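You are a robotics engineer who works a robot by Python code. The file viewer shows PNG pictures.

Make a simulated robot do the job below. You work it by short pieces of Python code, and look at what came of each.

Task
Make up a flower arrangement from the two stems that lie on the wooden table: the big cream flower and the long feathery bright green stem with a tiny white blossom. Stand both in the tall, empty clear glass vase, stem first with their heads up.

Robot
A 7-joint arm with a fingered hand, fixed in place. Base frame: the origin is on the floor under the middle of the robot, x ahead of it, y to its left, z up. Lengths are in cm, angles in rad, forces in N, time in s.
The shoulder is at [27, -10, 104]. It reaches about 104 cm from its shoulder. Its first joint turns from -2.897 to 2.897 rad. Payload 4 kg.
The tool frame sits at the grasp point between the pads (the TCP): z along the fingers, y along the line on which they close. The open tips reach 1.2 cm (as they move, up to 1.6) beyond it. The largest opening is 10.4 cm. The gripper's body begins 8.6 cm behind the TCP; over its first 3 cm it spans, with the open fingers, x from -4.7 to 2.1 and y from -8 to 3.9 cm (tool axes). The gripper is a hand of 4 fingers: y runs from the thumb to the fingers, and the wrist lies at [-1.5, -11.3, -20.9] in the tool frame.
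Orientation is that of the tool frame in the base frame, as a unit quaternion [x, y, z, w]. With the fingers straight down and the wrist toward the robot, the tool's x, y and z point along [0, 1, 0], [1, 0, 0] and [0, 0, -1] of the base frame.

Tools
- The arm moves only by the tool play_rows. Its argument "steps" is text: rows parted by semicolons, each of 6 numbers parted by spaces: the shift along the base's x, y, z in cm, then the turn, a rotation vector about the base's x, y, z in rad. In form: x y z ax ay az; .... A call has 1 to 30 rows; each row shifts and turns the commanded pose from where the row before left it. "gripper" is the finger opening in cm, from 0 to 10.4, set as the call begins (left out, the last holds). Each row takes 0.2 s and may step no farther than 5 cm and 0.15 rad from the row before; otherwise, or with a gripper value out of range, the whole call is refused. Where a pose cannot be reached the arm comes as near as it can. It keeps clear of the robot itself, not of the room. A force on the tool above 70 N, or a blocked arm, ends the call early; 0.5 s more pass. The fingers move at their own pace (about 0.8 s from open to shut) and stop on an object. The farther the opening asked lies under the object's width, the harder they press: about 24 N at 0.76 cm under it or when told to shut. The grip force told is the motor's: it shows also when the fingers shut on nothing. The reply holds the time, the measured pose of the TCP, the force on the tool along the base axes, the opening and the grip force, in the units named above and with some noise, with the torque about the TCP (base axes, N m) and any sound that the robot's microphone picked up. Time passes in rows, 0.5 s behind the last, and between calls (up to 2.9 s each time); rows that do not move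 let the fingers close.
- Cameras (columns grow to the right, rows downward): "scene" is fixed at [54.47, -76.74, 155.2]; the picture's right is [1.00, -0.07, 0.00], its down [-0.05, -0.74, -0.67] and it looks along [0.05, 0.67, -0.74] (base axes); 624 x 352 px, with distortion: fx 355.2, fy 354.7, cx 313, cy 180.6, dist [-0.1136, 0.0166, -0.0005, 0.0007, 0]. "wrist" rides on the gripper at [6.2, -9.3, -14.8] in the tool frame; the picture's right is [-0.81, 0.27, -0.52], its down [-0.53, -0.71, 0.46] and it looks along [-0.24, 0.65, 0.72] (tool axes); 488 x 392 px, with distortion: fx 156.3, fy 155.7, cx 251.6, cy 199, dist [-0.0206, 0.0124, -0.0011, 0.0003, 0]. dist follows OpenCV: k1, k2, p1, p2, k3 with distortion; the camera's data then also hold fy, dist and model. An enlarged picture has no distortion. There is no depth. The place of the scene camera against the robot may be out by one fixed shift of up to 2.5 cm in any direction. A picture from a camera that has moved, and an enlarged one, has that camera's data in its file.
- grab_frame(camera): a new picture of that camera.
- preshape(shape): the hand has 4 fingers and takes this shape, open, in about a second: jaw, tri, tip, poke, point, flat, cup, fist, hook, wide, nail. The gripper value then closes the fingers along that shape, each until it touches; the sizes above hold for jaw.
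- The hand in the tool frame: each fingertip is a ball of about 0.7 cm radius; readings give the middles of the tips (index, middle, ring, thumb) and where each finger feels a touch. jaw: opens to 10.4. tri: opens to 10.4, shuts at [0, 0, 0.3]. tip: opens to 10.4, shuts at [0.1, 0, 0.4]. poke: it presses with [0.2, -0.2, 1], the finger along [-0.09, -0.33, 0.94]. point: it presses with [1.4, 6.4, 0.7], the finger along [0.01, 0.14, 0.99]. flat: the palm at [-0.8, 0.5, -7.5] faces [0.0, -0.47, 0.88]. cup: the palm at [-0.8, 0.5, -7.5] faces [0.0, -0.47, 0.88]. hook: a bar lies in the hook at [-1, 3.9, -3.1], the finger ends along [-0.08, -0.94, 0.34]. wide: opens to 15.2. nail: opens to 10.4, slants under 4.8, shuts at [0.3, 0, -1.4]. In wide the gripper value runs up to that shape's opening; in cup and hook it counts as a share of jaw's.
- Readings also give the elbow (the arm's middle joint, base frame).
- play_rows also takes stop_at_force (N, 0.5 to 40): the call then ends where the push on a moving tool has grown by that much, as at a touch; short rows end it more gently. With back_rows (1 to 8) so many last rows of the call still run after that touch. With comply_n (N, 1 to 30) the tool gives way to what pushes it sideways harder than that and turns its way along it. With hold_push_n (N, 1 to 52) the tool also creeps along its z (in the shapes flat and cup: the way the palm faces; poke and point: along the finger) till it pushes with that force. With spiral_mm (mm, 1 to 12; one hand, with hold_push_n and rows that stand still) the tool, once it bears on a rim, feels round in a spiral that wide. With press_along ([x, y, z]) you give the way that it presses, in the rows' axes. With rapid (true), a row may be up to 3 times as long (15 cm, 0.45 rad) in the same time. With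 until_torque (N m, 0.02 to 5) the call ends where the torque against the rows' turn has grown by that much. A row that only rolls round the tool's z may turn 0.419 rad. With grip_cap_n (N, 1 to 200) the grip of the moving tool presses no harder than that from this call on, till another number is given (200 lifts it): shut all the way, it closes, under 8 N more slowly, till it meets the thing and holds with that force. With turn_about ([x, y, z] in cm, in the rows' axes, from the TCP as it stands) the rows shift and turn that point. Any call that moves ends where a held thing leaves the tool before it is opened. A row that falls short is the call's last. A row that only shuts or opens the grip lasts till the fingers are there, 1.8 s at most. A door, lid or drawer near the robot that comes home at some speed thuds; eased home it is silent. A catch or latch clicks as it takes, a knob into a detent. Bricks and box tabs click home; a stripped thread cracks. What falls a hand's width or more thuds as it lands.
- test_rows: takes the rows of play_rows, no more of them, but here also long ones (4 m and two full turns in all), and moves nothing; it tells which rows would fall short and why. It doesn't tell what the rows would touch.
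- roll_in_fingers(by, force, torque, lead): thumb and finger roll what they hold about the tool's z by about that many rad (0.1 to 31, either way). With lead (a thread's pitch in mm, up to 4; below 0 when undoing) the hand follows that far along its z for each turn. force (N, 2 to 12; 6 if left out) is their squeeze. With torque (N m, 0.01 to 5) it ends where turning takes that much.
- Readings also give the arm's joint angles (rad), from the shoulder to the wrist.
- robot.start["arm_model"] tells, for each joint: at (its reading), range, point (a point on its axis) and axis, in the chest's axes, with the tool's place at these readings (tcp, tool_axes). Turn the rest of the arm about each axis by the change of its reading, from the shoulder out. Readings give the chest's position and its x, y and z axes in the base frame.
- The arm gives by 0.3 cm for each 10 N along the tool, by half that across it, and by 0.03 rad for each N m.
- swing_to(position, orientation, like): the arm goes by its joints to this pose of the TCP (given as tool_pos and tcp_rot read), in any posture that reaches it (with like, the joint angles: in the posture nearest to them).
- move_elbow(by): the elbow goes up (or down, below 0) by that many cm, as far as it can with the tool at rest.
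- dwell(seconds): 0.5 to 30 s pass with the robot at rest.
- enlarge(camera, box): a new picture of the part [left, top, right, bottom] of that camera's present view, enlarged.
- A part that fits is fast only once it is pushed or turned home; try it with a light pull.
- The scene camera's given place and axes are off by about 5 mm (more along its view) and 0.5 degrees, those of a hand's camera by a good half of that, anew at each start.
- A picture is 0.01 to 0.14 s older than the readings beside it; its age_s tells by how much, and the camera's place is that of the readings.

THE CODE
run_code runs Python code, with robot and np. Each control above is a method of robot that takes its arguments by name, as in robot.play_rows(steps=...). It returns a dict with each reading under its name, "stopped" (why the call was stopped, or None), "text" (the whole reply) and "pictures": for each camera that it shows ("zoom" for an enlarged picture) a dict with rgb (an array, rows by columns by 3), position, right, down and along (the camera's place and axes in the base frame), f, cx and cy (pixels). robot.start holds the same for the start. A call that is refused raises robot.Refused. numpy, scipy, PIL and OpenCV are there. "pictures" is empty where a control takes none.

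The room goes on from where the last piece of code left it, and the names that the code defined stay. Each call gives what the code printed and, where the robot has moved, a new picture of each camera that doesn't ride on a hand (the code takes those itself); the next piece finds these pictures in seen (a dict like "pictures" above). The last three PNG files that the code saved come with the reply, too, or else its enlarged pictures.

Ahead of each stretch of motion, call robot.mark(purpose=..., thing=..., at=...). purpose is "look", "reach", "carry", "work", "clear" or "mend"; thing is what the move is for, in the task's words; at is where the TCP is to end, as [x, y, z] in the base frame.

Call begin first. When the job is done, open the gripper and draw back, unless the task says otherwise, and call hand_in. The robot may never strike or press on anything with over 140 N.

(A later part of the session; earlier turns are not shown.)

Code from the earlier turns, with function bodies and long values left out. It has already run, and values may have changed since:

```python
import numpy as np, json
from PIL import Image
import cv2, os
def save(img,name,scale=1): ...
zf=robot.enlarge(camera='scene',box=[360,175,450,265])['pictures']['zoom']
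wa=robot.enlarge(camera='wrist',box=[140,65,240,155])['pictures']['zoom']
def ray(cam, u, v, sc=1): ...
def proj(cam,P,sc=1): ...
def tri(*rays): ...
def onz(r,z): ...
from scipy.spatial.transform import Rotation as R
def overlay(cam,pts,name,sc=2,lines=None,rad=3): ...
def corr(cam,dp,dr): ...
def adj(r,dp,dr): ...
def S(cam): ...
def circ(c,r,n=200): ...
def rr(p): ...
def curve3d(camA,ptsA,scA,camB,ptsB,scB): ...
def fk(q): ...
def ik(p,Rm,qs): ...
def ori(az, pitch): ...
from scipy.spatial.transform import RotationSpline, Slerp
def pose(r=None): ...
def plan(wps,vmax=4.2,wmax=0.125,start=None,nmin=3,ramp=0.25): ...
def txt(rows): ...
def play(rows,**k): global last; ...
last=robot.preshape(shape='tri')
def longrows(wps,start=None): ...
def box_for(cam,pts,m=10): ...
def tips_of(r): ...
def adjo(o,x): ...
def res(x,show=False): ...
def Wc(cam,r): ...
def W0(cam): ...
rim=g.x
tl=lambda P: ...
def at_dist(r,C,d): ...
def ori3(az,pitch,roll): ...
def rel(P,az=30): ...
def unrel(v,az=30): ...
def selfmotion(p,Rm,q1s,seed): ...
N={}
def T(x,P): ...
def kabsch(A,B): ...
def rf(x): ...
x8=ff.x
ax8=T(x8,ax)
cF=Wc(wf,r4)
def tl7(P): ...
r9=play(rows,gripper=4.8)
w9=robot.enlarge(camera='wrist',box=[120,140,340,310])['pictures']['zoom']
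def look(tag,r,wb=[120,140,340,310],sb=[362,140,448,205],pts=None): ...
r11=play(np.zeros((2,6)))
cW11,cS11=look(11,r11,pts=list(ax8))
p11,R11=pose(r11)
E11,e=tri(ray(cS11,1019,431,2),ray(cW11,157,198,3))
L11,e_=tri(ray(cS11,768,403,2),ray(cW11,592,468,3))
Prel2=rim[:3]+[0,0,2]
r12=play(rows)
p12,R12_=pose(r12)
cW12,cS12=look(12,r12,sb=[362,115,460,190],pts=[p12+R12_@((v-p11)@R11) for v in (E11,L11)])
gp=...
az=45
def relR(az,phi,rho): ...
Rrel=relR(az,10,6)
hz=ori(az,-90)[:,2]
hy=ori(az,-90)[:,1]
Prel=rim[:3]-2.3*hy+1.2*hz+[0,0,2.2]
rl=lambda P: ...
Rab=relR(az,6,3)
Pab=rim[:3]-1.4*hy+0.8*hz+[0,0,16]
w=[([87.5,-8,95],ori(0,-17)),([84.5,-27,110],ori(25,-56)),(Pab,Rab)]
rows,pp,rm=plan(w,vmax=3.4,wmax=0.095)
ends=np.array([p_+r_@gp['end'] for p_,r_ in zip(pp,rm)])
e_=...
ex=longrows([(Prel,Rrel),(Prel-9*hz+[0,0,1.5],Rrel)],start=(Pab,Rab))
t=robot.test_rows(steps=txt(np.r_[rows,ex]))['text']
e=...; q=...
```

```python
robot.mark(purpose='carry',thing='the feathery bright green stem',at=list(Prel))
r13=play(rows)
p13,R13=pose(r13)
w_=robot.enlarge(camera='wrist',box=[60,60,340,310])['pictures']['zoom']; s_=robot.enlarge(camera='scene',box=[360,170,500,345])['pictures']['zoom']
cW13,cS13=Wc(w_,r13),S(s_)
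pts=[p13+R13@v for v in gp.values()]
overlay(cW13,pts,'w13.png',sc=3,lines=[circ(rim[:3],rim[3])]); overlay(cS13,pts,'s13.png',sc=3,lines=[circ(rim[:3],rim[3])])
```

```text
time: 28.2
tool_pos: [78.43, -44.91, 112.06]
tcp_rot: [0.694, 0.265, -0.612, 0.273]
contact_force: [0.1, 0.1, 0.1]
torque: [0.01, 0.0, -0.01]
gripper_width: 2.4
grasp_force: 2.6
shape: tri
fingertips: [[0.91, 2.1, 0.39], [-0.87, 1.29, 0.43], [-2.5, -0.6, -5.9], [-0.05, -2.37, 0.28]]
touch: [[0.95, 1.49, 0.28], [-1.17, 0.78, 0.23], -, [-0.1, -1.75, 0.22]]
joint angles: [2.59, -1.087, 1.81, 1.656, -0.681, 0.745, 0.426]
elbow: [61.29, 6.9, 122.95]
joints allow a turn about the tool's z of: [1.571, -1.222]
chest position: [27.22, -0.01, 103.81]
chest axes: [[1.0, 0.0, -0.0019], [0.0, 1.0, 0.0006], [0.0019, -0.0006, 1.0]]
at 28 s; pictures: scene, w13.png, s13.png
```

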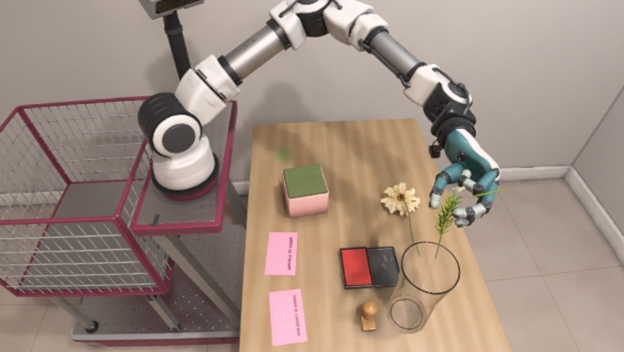

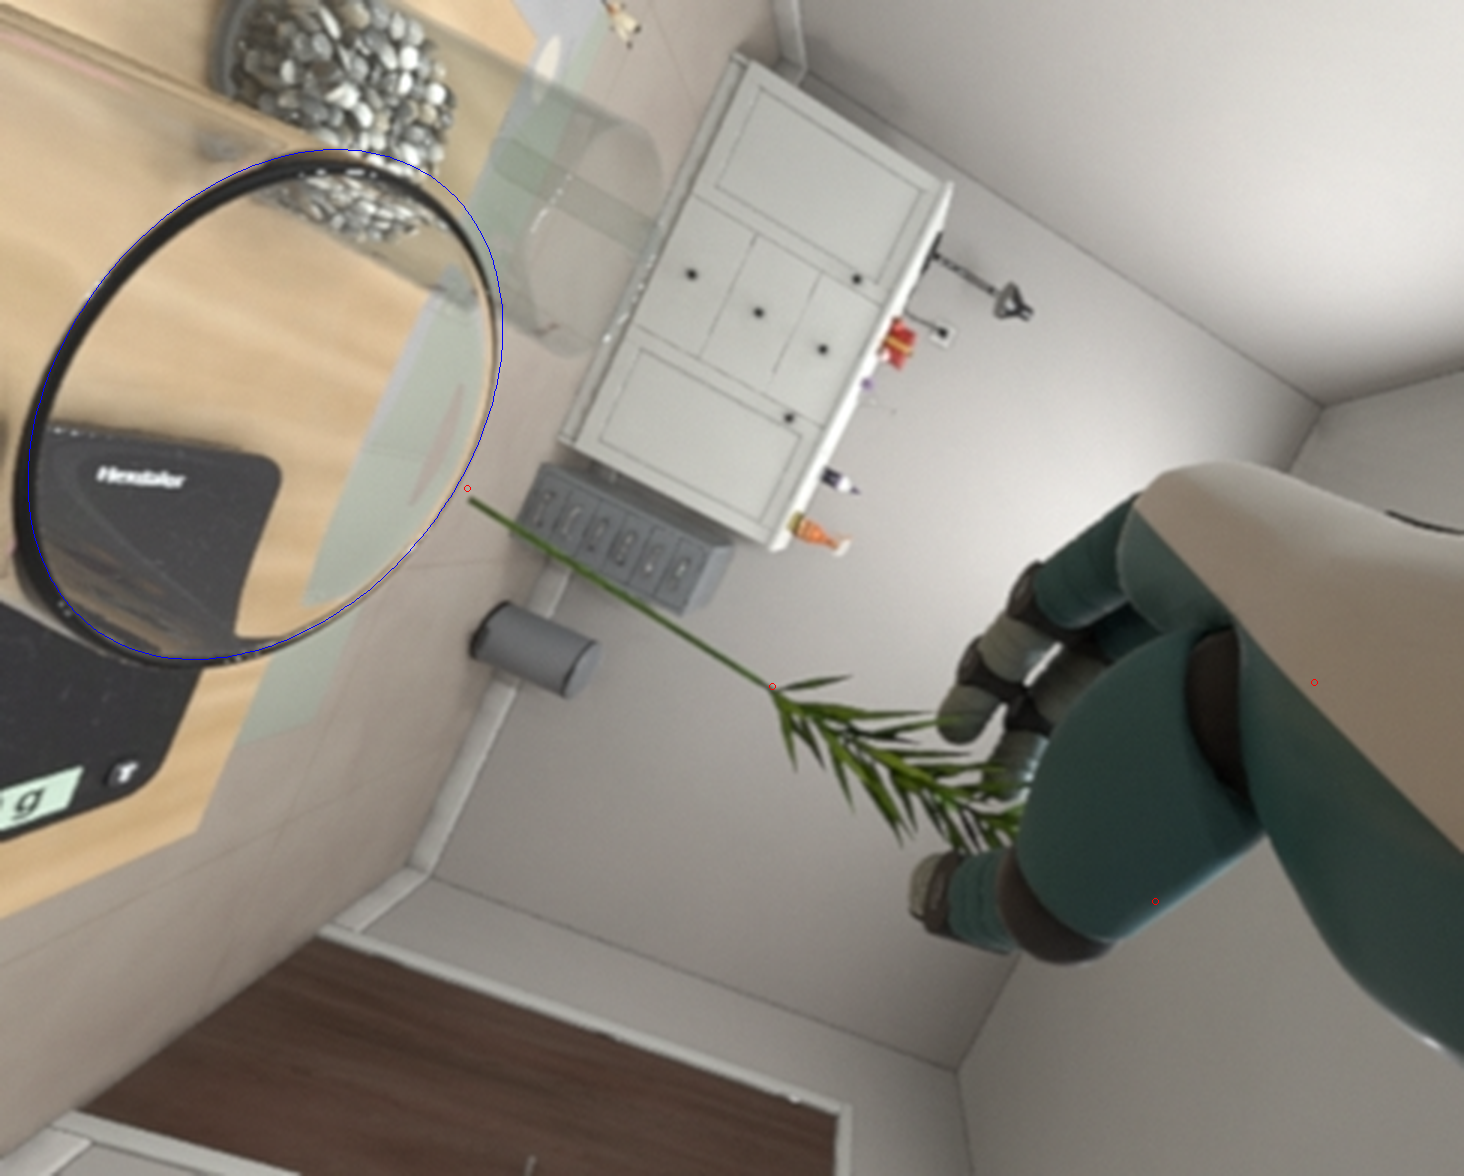

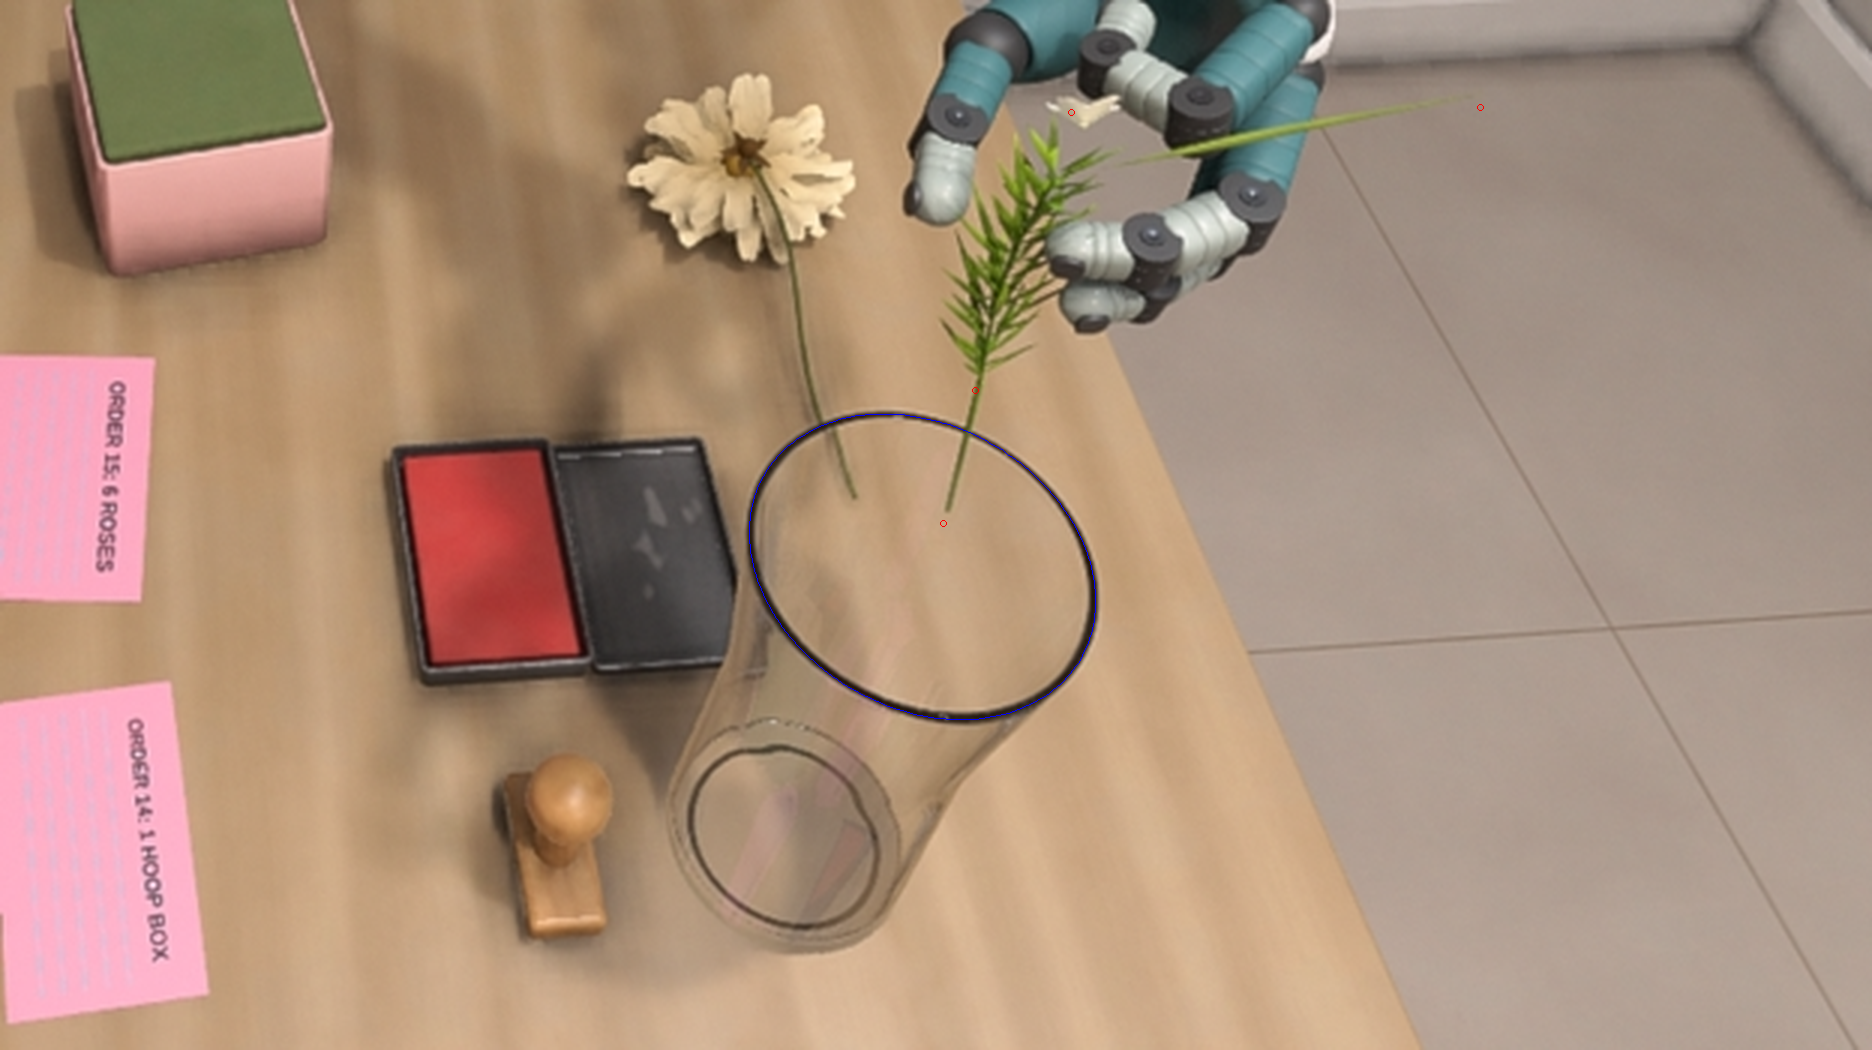

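```python
Prel=rim[:3]-2.3*hy+1.2*hz+[0,0,1.9]
robot.mark(purpose='carry',thing='the feathery bright green stem',at=list(Prel))
rows,pp,rm=plan([(Prel,Rrel)],vmax=2.2,ramp=0.35); print(len(rows))
r14=play(rows)
p14,R14=pose(r14)
pts=[p14+R14@v for v in gp.values()]
w_=robot.enlarge(camera='wrist',box=[100,100,360,320])['pictures']['zoom']; s_=robot.enlarge(camera='scene',box=[360,200,500,345])['pictures']['zoom']
overlay(Wc(w_,r14),pts,'w14.png',sc=3,lines=[circ(rim[:3],rim[3])]); overlay(S(s_),pts,'s14.png',sc=3,lines=[circ(rim[:3],rim[3])])
```

```text
8
time: 30.4
tool_pos: [77.13, -44.66, 97.77]
tcp_rot: [0.722, 0.258, -0.578, 0.278]
contact_force: [0.6, 0.7, -0.2]
torque: [0.0, 0.0, 0.0]
gripper_width: 2.33
grasp_force: 1.6
shape: tri
fingertips: [[0.88, 2.06, 0.36], [-0.87, 1.29, 0.43], [-2.5, -0.6, -5.9], [0.01, -2.4, 0.26]]
touch: [[0.8, 1.49, 0.29], [-1.12, 0.83, 0.28], -, [-0.08, -1.73, 0.21]]
joint angles: [2.595, -1.29, 1.901, 1.747, -0.609, 0.646, 0.7]
elbow: [64.1, 8.07, 114.54]
joints allow a turn about the tool's z of: [1.396, -1.571]
chest position: [27.22, -0.02, 103.81]
chest axes: [[1.0, 0.0, -0.0019], [0.0, 1.0, 0.0006], [0.0019, -0.0006, 1.0]]
at 30 s; pictures: scene, w14.png, s14.png
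```

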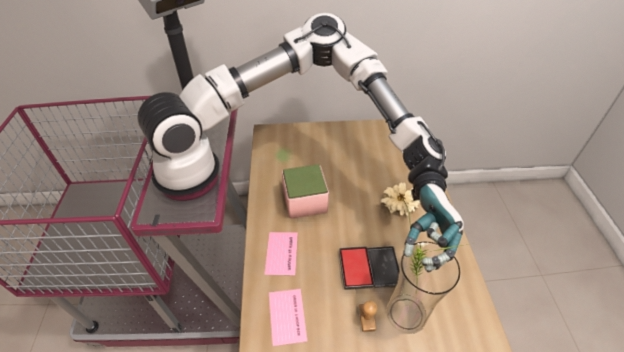

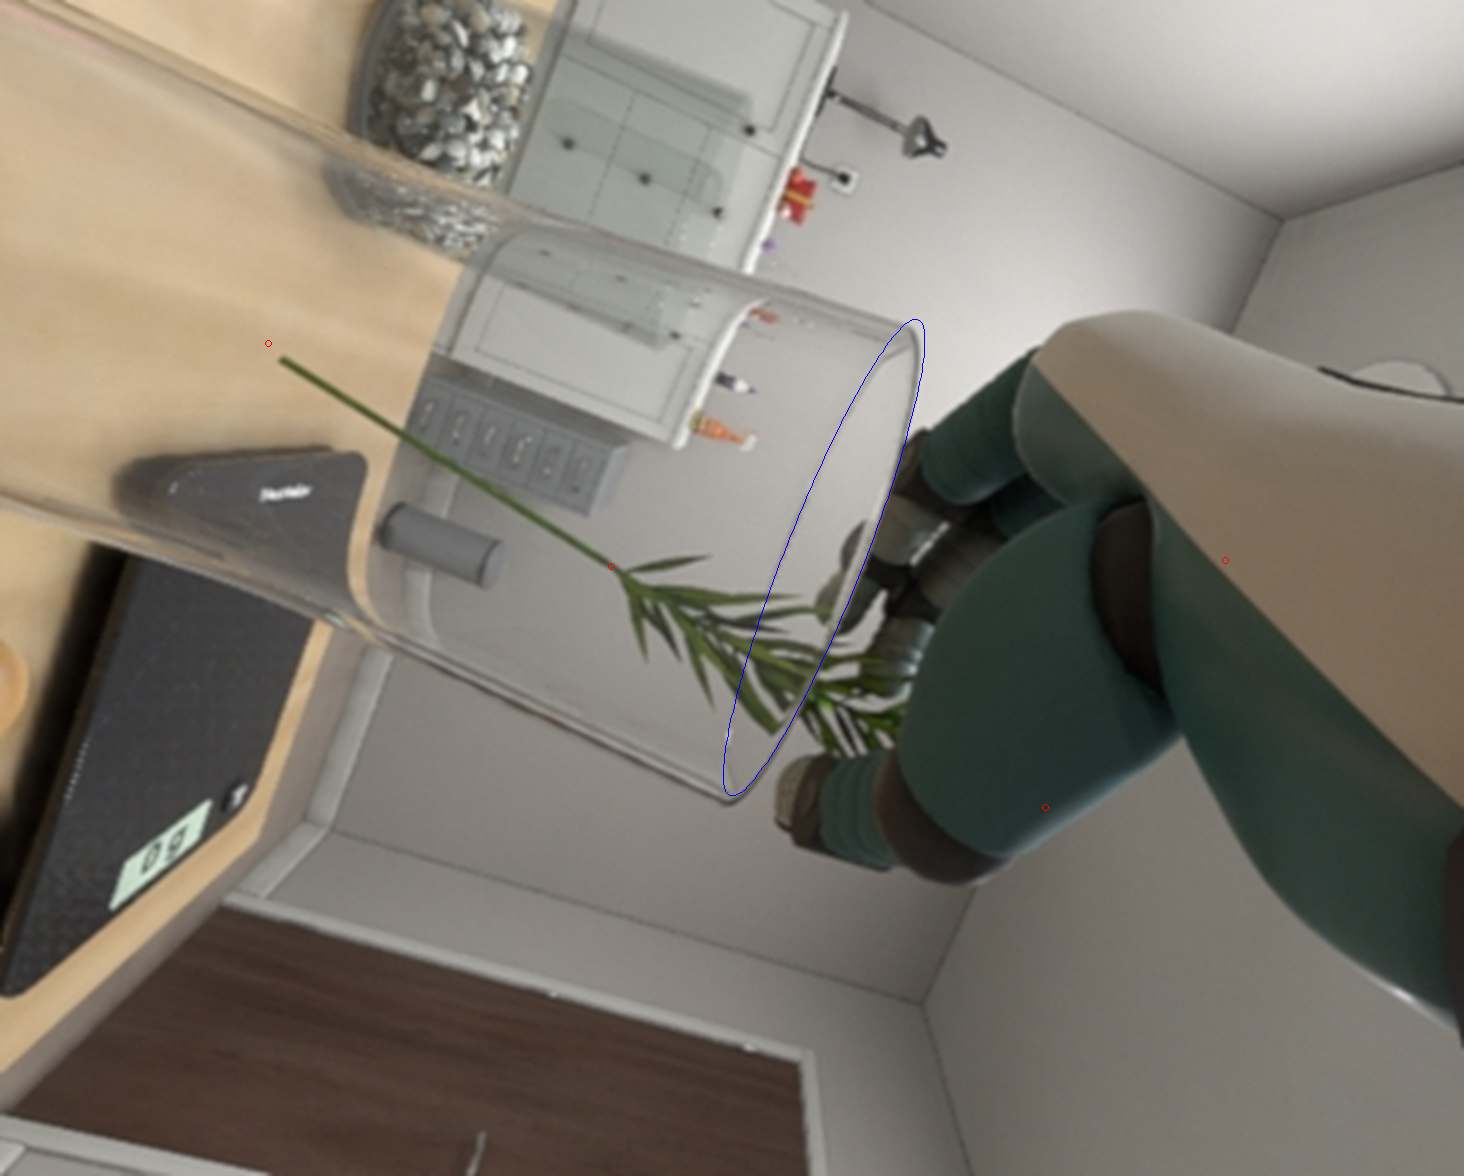

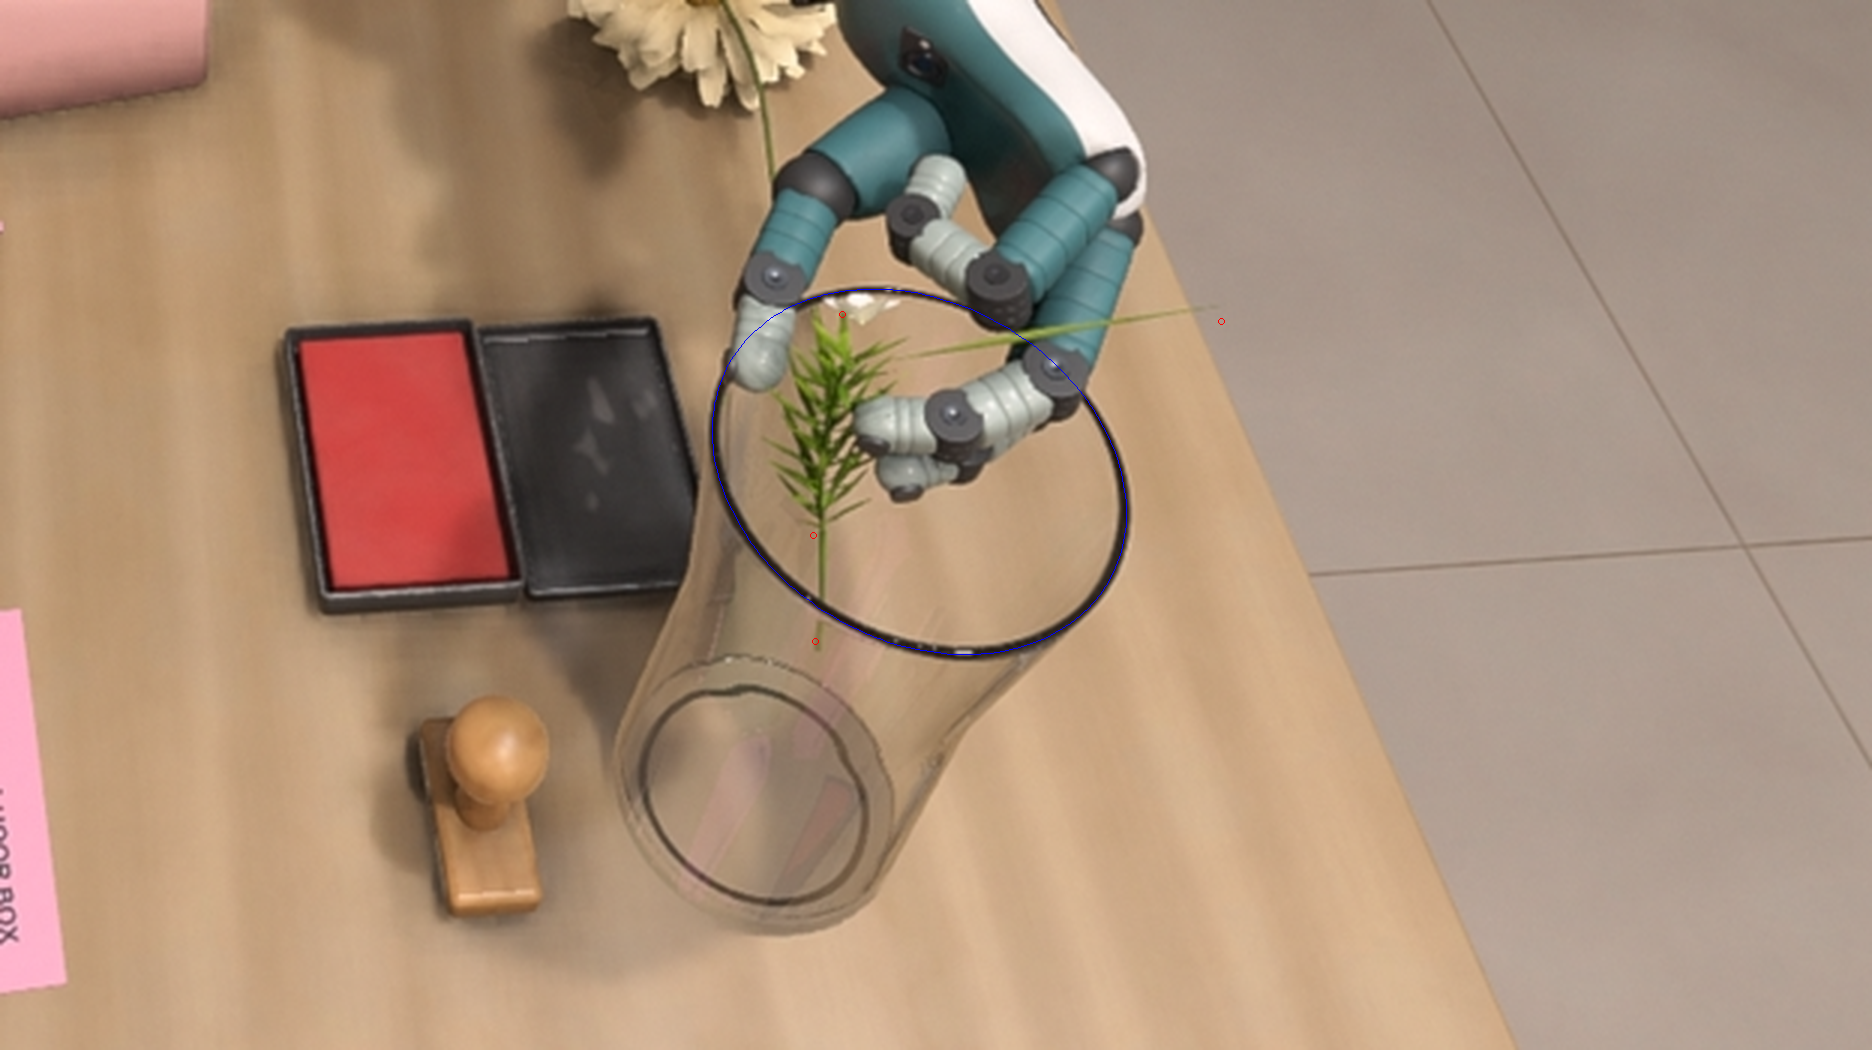

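```python
robot.mark(purpose='clear',thing='the feathery bright green stem',at=list(p14))
r15=play(np.zeros((2,6)),gripper=9.0)
w_=robot.enlarge(camera='wrist',box=[40,60,360,320])['pictures']['zoom']; s_=robot.enlarge(camera='scene',box=[360,200,500,345])['pictures']['zoom']
cW15,cS15=Wc(w_,r15),S(s_)
overlay(cW15,None,'w15.png',sc=3); overlay(cS15,None,'s15.png',sc=3,lines=[circ(rim[:3],rim[3])])
```

```text
time: 31.9
tool_pos: [77.13, -44.66, 97.77]
tcp_rot: [0.722, 0.258, -0.579, 0.278]
contact_force: [0.2, 0.7, -1.0]
mean force: [0.14, 0.15, 0.01]
torque: [-0.02, -0.01, -0.01]
gripper_width: 8.95
grasp_force: 0.0
shape: tri
fingertips: [[0.86, 5.25, 0.41], [-0.88, 5.26, 0.39], [-2.56, -0.74, -5.59], [0.0, -5.32, 0.32]]
joint angles: [2.595, -1.288, 1.901, 1.747, -0.611, 0.646, 0.7]
elbow: [64.18, 8.13, 114.41]
joints allow a turn about the tool's z of: [1.396, -1.571]
chest position: [27.22, -0.01, 103.81]
chest axes: [[1.0, 0.0, -0.002], [0.0, 1.0, 0.0006], [0.002, -0.0006, 1.0]]
at 32 s; pictures: scene, w15.png, s15.png
```

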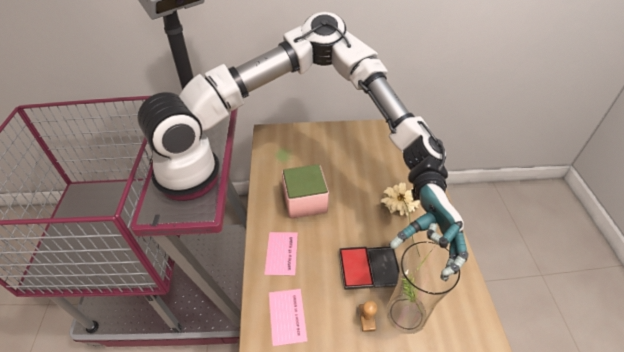

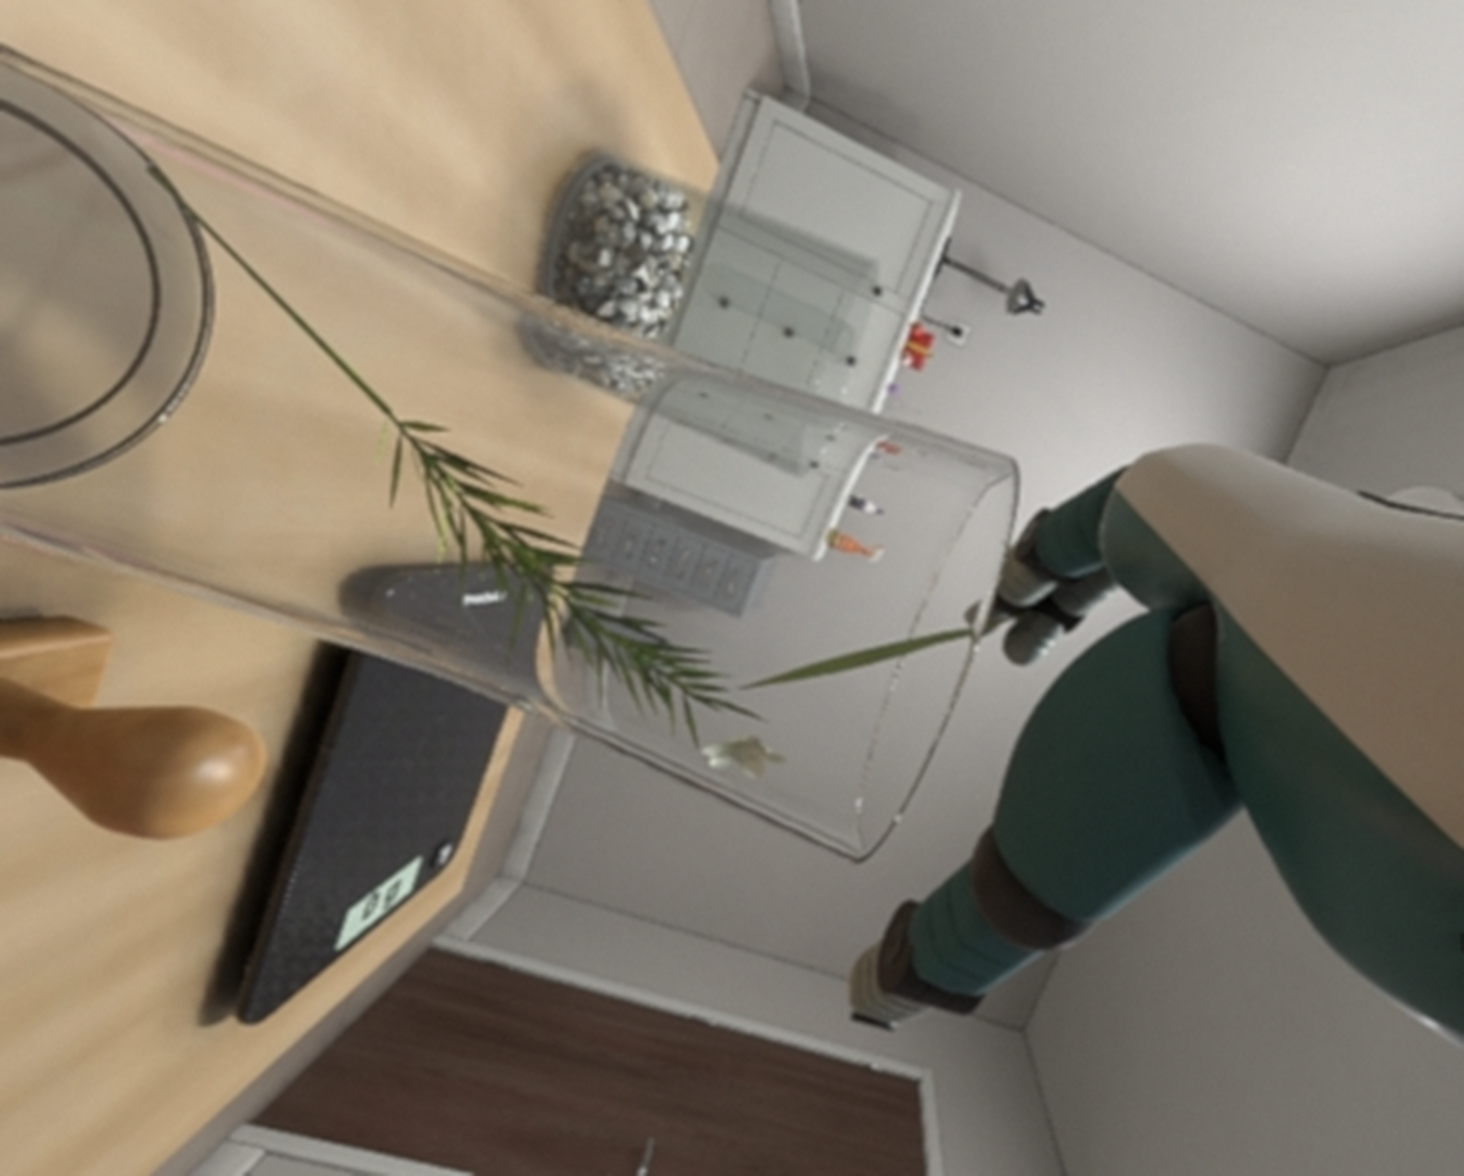

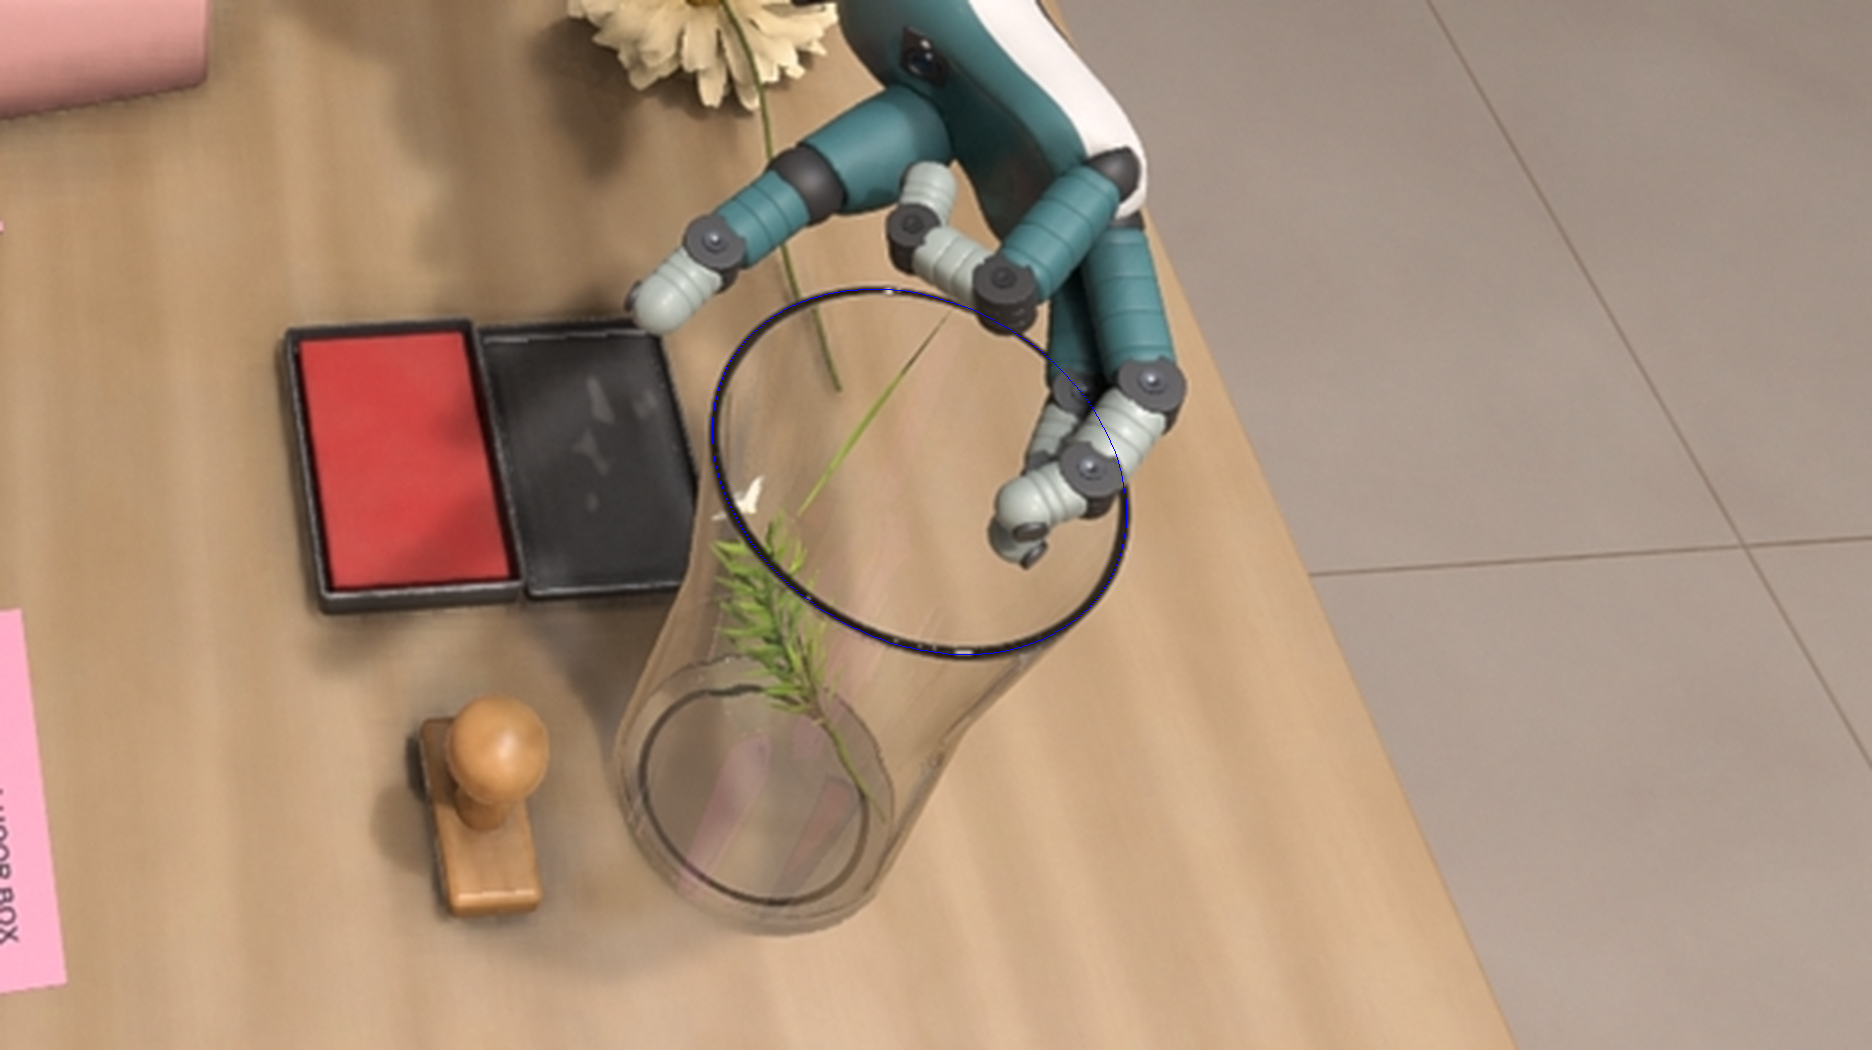

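```python
GV={}
for k,a,b in [('lb',(795,520),(742,687)),('lt',(957,305),(1015,626)),('bl',(745,498),(745,757)),('ls',(820,716),(403,425)),('end',(887,822),(150,167))]:
    GV[k],e=tri(ray(cS15,*a,3),ray(cW15,*b,3)); print(k,GV[k],GV[k]-rim[:3],np.linalg.norm(e[0])*2)
# flower: crops of the views that I have
def crop(cam,name,half=8,sc=700):
    # virtual camera looking at the flower centre
    C=np.array([85.2,-13.2,76.3]); o=np.array(cam['position']); a=(C-o)/np.linalg.norm(C-o); D=np.linalg.norm(C-o)
    up=np.array([0,0,1.]) if abs(a[2])<0.95 else np.array([0,1.,0]); r_=np.cross(a,up); r_/=np.linalg.norm(r_); d_=np.cross(a,r_)
    f_=sc/2/(half/D); uu,vv=np.meshgrid(np.arange(sc),np.arange(sc))
    P=o+a+((uu-sc/2)/f_)[...,None]*r_+((vv-sc/2)/f_)[...,None]*d_
    uv=proj(cam,P.reshape(-1,3)).reshape(sc,sc,2).astype(np.float32)
    img=cv2.remap(cam['rgb'],uv[...,0],uv[...,1],cv2.INTER_CUBIC)
    return dict(rgb=img,position=o,right=r_,down=d_,along=a,f=f_,cx=sc/2,cy=sc/2)
FV=[crop(c_,'') for c_ in (S(zf),W0(wa),cF,Wc(w9,r9),cW12)]
Image.fromarray(np.hstack([FV[0]['rgb'],FV[1]['rgb']])).save('fa.png'); Image.fromarray(np.hstack([FV[2]['rgb'],FV[4]['rgb']])).save('fb.png')
for v in FV: print(v['position'],v['right'])
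```

```text
lb [ 77.33 -44.78  91.95] [-2.46  0.58 -4.06] 0.29463873082174524
lt [ 81.65 -41.25  96.91] [1.86 4.11 0.91] 0.538233143576407
bl [ 75.85 -44.36  92.65] [-3.94  1.   -3.35] 0.3253140411438405
ls [ 79.93 -46.44  82.1 ] [  0.15  -1.08 -13.91] 0.05725775489769176
end [ 83.37 -47.24  75.11] [  3.58  -1.88 -20.89] 0.33801808536830646
[ 55.84 -75.79 154.28] [ 0.91 -0.42  0.  ]
[ 24.19 -34.38 121.16] [ 0.33 -0.94  0.  ]
[ 87.61   6.14 112.5 ] [-0.99  0.12  0.  ]
[96.53  5.49 90.5 ] [-0.86  0.52  0.  ]
[96.51  5.56 97.44] [-0.86  0.52  0.  ]
at 32 s; pictures: fa.png, fb.png
```

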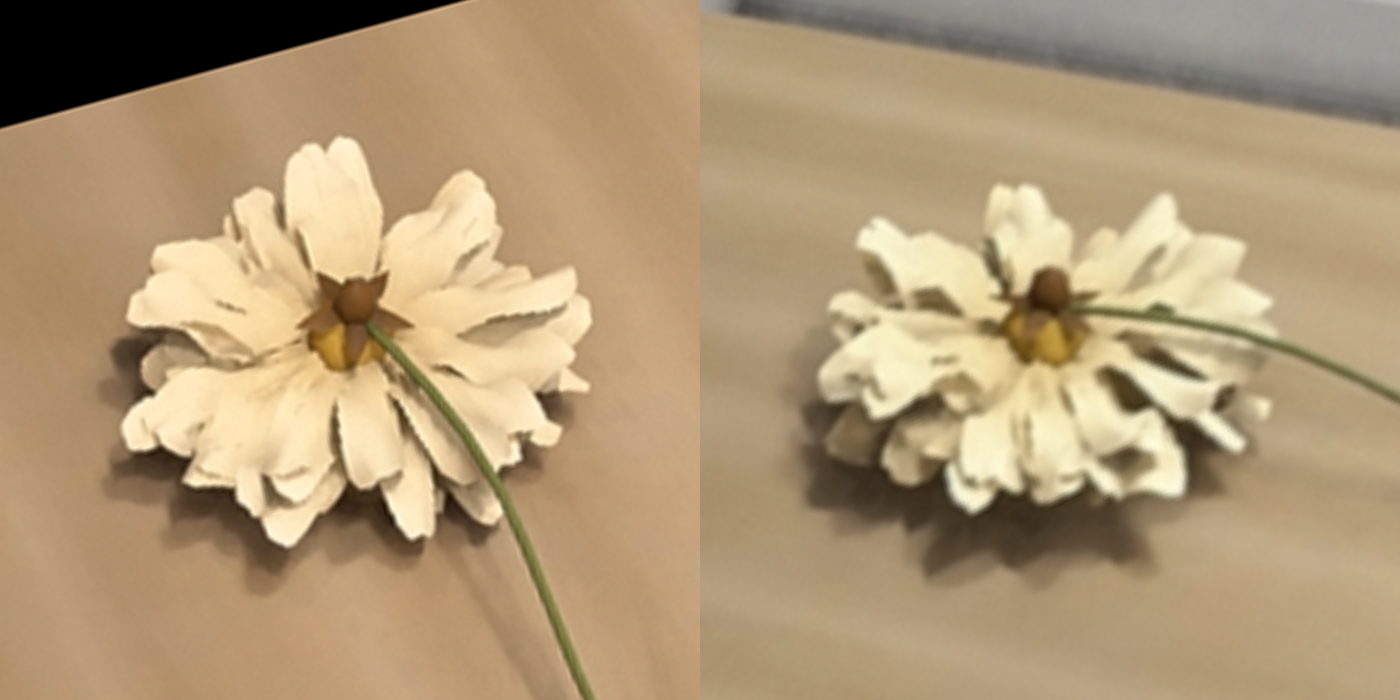

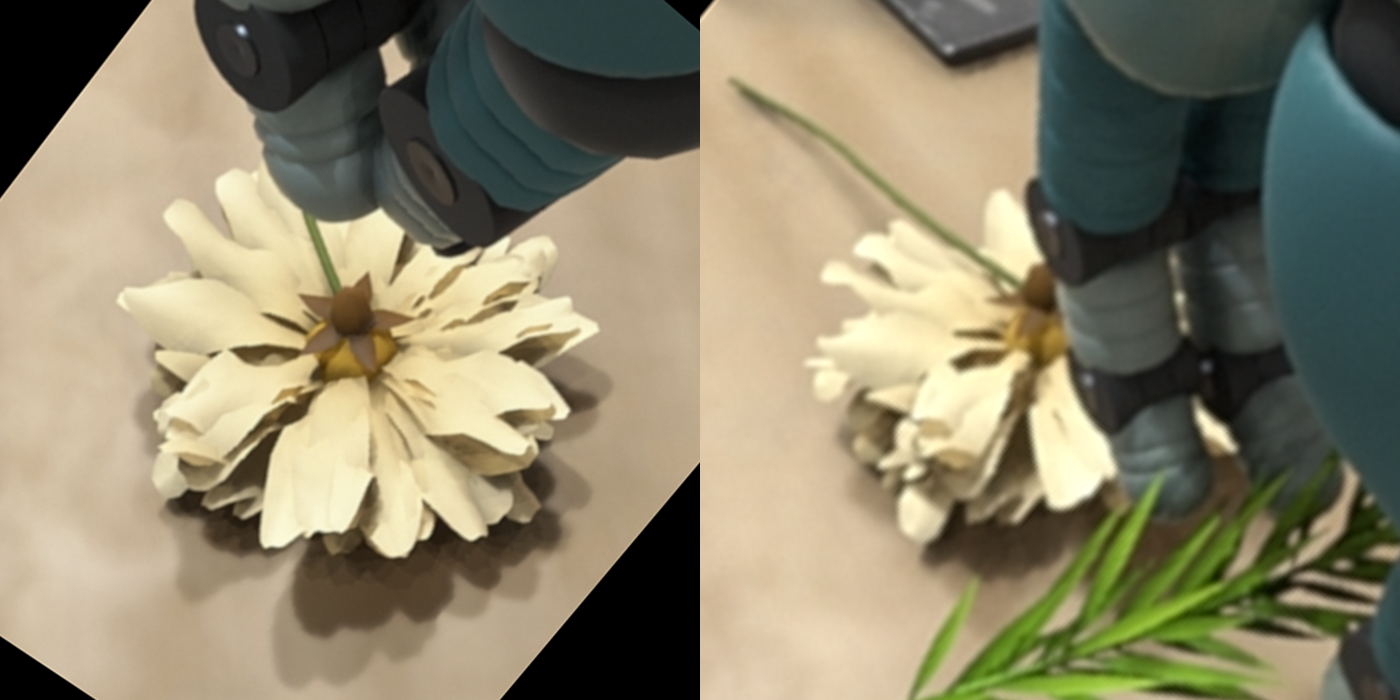

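```python
FC=np.array([85.2,-13.2,76.3])
p15,R15=pose(r15); q15=np.array(r15['joint angles'])
def follow(wps,start,q,n=None):
    rw,p2,r2_=plan(wps,start=start); worst=0; Q=[]
    for p_,r_ in zip(p2,r2_):
        q,e=ik(p_,r_,q); worst=max(worst,e); Q.append(q)
    return rw,q,worst,np.array(Q)
def slerp(Ra,Rb,t): return Slerp([0,1],R.from_matrix([Ra,Rb]))(t).as_matrix()
def Rz(a): return R.from_rotvec([0,0,np.radians(a)]).as_matrix()
Rup=R.from_rotvec(np.pi/2*np.array([np.sin(np.radians(95)),-np.cos(np.radians(95)),0])).as_matrix()  # lifts the head, face to az 95
for azg_ in (110,95,80,-55,-70,-85):
    Rg=ori(azg_,0)
    w1_=[(p15+[2,4,5],slerp(R15,Rg,0.08)),([84,-24,98],slerp(R15,Rg,0.65)),(FC+[0,0,8],Rg),(FC,Rg)]
    rw,qg,e1,Q1=follow(w1_,(p15,R15),q15)
    print('grasp az',azg_,len(rw),qg,round(e1,2),robot.test_rows(steps=txt(longrows(w1_)))['text'].split('\n')[0][:90])
    for face in (100,30,0,-30,-51):
        Rv=Rz(face-95)@Rup@Rg
        w2_=[(FC+[0,0,8],Rg),([84,-24,104],slerp(Rg,Rv,0.45)),(rim[:3]+[0,0,20],Rv),(rim[:3]+[0,0,3],Rv)]
        rw2,qv,e2,Q2=follow(w2_,(FC,Rg),qg)
        t=robot.test_rows(steps=txt(longrows(w1_+w2_)))['text'].split('\n')[0][:90]
        print('     face',face,len(rw2),qv,round(e2,2),t)
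```

```text
grasp az 110 24 [ 2.86 -0.88  2.57  2.03  2.07  0.72 -2.28] 0.03 every row is in reach
     face 100 28 [ 2.86 -1.11  1.79  2.03  2.32  2.01 -0.83] 30.87 would fall short: row 6, 7, 8 (row 6: joint 1, 6 at its end (1 is at the shoulder); short 
     face 30 31 [ 2.86 -1.22  1.76  2.29  2.86  1.67 -0.6 ] 11.47 would fall short: row 7, 8 (row 7: joint 1, 6 at its end (1 is at the shoulder); short by 
     face 0 35 [ 2.86 -1.08  1.8   2.31  2.86  1.33 -0.69] 10.59 would fall short: row 7, 8 (row 7: joint 1, 5 at its end (1 is at the shoulder); short by 
     face -30 39 [ 2.48 -1.47  1.59  2.18  2.86  0.31 -0.06] 9.92 would fall short: row 7, 8 (row 7: joint 5 at its end (1 is at the shoulder); short by 21.
     face -51 42 [ 2.52 -1.47  1.89  1.99  1.92 -0.52  1.06] 2.99 would fall short: row 7, 8 (row 7: joint 2, 5 at its end (1 is at the shoulder); short by 
grasp az 95 22 [ 2.74 -0.9   2.49  2.07  2.28  0.63 -2.17] 0.07 every row is in reach
     face 100 28 [ 2.86 -1.11  1.74  2.03  2.16  2.01 -0.72] 28.89 would fall short: row 7, 8 (row 7: joint 1, 6 at its end (1 is at the shoulder); short by 
     face 30 31 [ 2.86 -1.33  1.72  2.27  2.86  1.67 -0.3 ] 8.66 would fall short: row 7, 8 (row 7: joint 1 at its end (1 is at the shoulder); short by 13.
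     face 0 35 [ 2.75 -1.47  1.58  2.3   2.86  1.24 -0.02] 7.3 would fall short: row 8 (row 8: joint 2, 5 at its end (1 is at the shoulder); short by 16.
     face -30 39 [ 2.48 -1.47  1.63  2.19  2.86  0.32  0.17] 6.0 would fall short: row 8 (row 8: joint 2, 5 at its end (1 is at the shoulder); short by 13.
     face -51 42 [ 2.5  -1.47  1.82  1.99  2.24 -0.33  0.94] 0.04 would fall short: row 7 (row 7: joint 2, 5 at its end (1 is at the shoulder); short by 19.
grasp az 80 21 [ 2.51 -1.02  2.26  2.09  2.33  0.61 -1.79] 0.19 would fall short: row 3 (row 3: joint 3 at its end (1 is at the shoulder); short by 6.3 cm
     face 100 28 [ 2.86 -1.13  1.69  2.    2.02  2.01 -0.61] 27.28 would fall short: row 3, 7, 8 (row 3: joint 3 at its end (1 is at the shoulder); short by 
     face 30 31 [ 2.86 -1.46  1.66  2.26  2.86  1.7   0.02] 6.8 would fall short: row 3, 7, 8 (row 3: joint 3 at its end (1 is at the shoulder); short by 
     face 0 35 [ 2.78 -1.32  1.71  2.3   2.86  1.24  0.01] 3.33 would fall short: row 3, 8 (row 3: joint 3 at its end (1 is at the shoulder); short by 6.3
     face -30 39 [ 2.5  -1.47  1.67  2.2   2.86  0.38  0.39] 2.22 would fall short: row 3, 8 (row 3: joint 3 at its end (1 is at the shoulder); short by 6.3
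     face -51 42 [ 2.48 -1.46  1.75  2.    2.86 -0.2   0.49] 0.0 would fall short: row 3 (row 3: joint 3 at its end (1 is at the shoulder); short by 6.3 cm
grasp az -55 26 [ 2.49 -1.41  1.98  1.37  0.7   1.47  2.04] 0.0 every row is in reach
     face 100 28 [ 2.86 -1.25  1.68  1.56  0.62  2.01  0.47] 29.58 would fall short: row 6, 7, 8 (row 6: joint 1, 6 at its end (1 is at the shoulder); short 
     face 30 31 [ 2.86 -1.07  1.66  2.05  1.81  2.01  1.8 ] 20.71 would fall short: row 7, 8 (row 7: joint 1, 6 at its end (1 is at the shoulder); short by 
     face 0 35 [ 2.86 -1.26  1.62  2.17  2.32  2.01  2.16] 12.55 would fall short: row 7, 8 (row 7: joint 1, 6 at its end (1 is at the shoulder); short by 
     face -30 39 [ 2.86 -1.47  1.57  2.24  2.7   1.9   2.51] 3.42 would fall short: row 7, 8 (row 7: joint 1 at its end (1 is at the shoulder); short by 2.4
     face -51 42 [ 2.85 -0.98  1.91  2.28  2.64  1.32  2.14] 0.0 every row is in reach
grasp az -70 28 [ 2.55 -1.45  1.93  1.29  0.82  1.65  2.21] 0.0 every row is in reach
     face 100 28 [ 2.86 -1.31  1.7   1.54  0.45  2.01  0.5 ] 30.98 would fall short: row 6, 7, 8 (row 6: joint 1, 6 at its end (1 is at the shoulder); short 
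     face 30 31 [ 2.86 -1.    1.72  2.06  1.82  2.01  2.04] 23.12 would fall short: row 6, 7, 8 (row 6: joint 1, 6 at its end (1 is at the shoulder); short 
     face 0 35 [ 2.86 -1.2   1.68  2.18  2.39  2.01  2.37] 14.57 would fall short: row 7, 8 (row 7: joint 1, 6 at its end (1 is at the shoulder); short by 
     face -30 39 [ 2.86 -1.47  1.63  2.25  2.86  1.95  2.72] 4.74 would fall short: row 7, 8 (row 7: joint 1 at its end (1 is at the shoulder); short by 8.8
     face -51 42 [ 2.86 -1.13  1.87  2.29  2.81  1.55  2.43] 0.0 every row is in reach
grasp az -85 30 [ 2.74 -1.25  2.33  1.24  0.58  1.58  2.62] 0.72 would fall short: row 2, 3 (row 2: joint 1, 6 at its end (1 is at the shoulder); short by 
     face 100 28 [ 2.86 -1.45  1.67  1.52  0.21  2.01  0.36] 30.88 would fall short: row 2, 3, 6, 7, 8 (row 2: joint 1, 6 at its end (1 is at the shoulder); 
     face 30 31 [ 2.86 -0.94  1.77  2.08  1.89  2.01  2.3 ] 25.34 would fall short: row 2, 3, 6, 7, 8 (row 2: joint 1, 6 at its end (1 is at the shoulder); 
     face 0 35 [ 2.86 -1.18  1.74  2.18  2.52  2.01  2.63] 16.31 would fall short: row 2, 3, 7, 8 (row 2: joint 1, 6 at its end (1 is at the shoulder); sho
     face -30 39 [ 2.86 -1.34  1.71  2.27  2.86  1.94  2.83] 6.37 would fall short: row 2, 3, 7, 8 (row 2: joint 1, 6 at its end (1 is at the shoulder); sho
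     face -51 42 [ 2.86 -1.11  1.88  2.3   2.86  1.61  2.62] 2.67 would fall short: row 2, 3, 8 (row 2: joint 1, 6 at its end (1 is at the shoulder); short
at 32 s; pictures: scene
```

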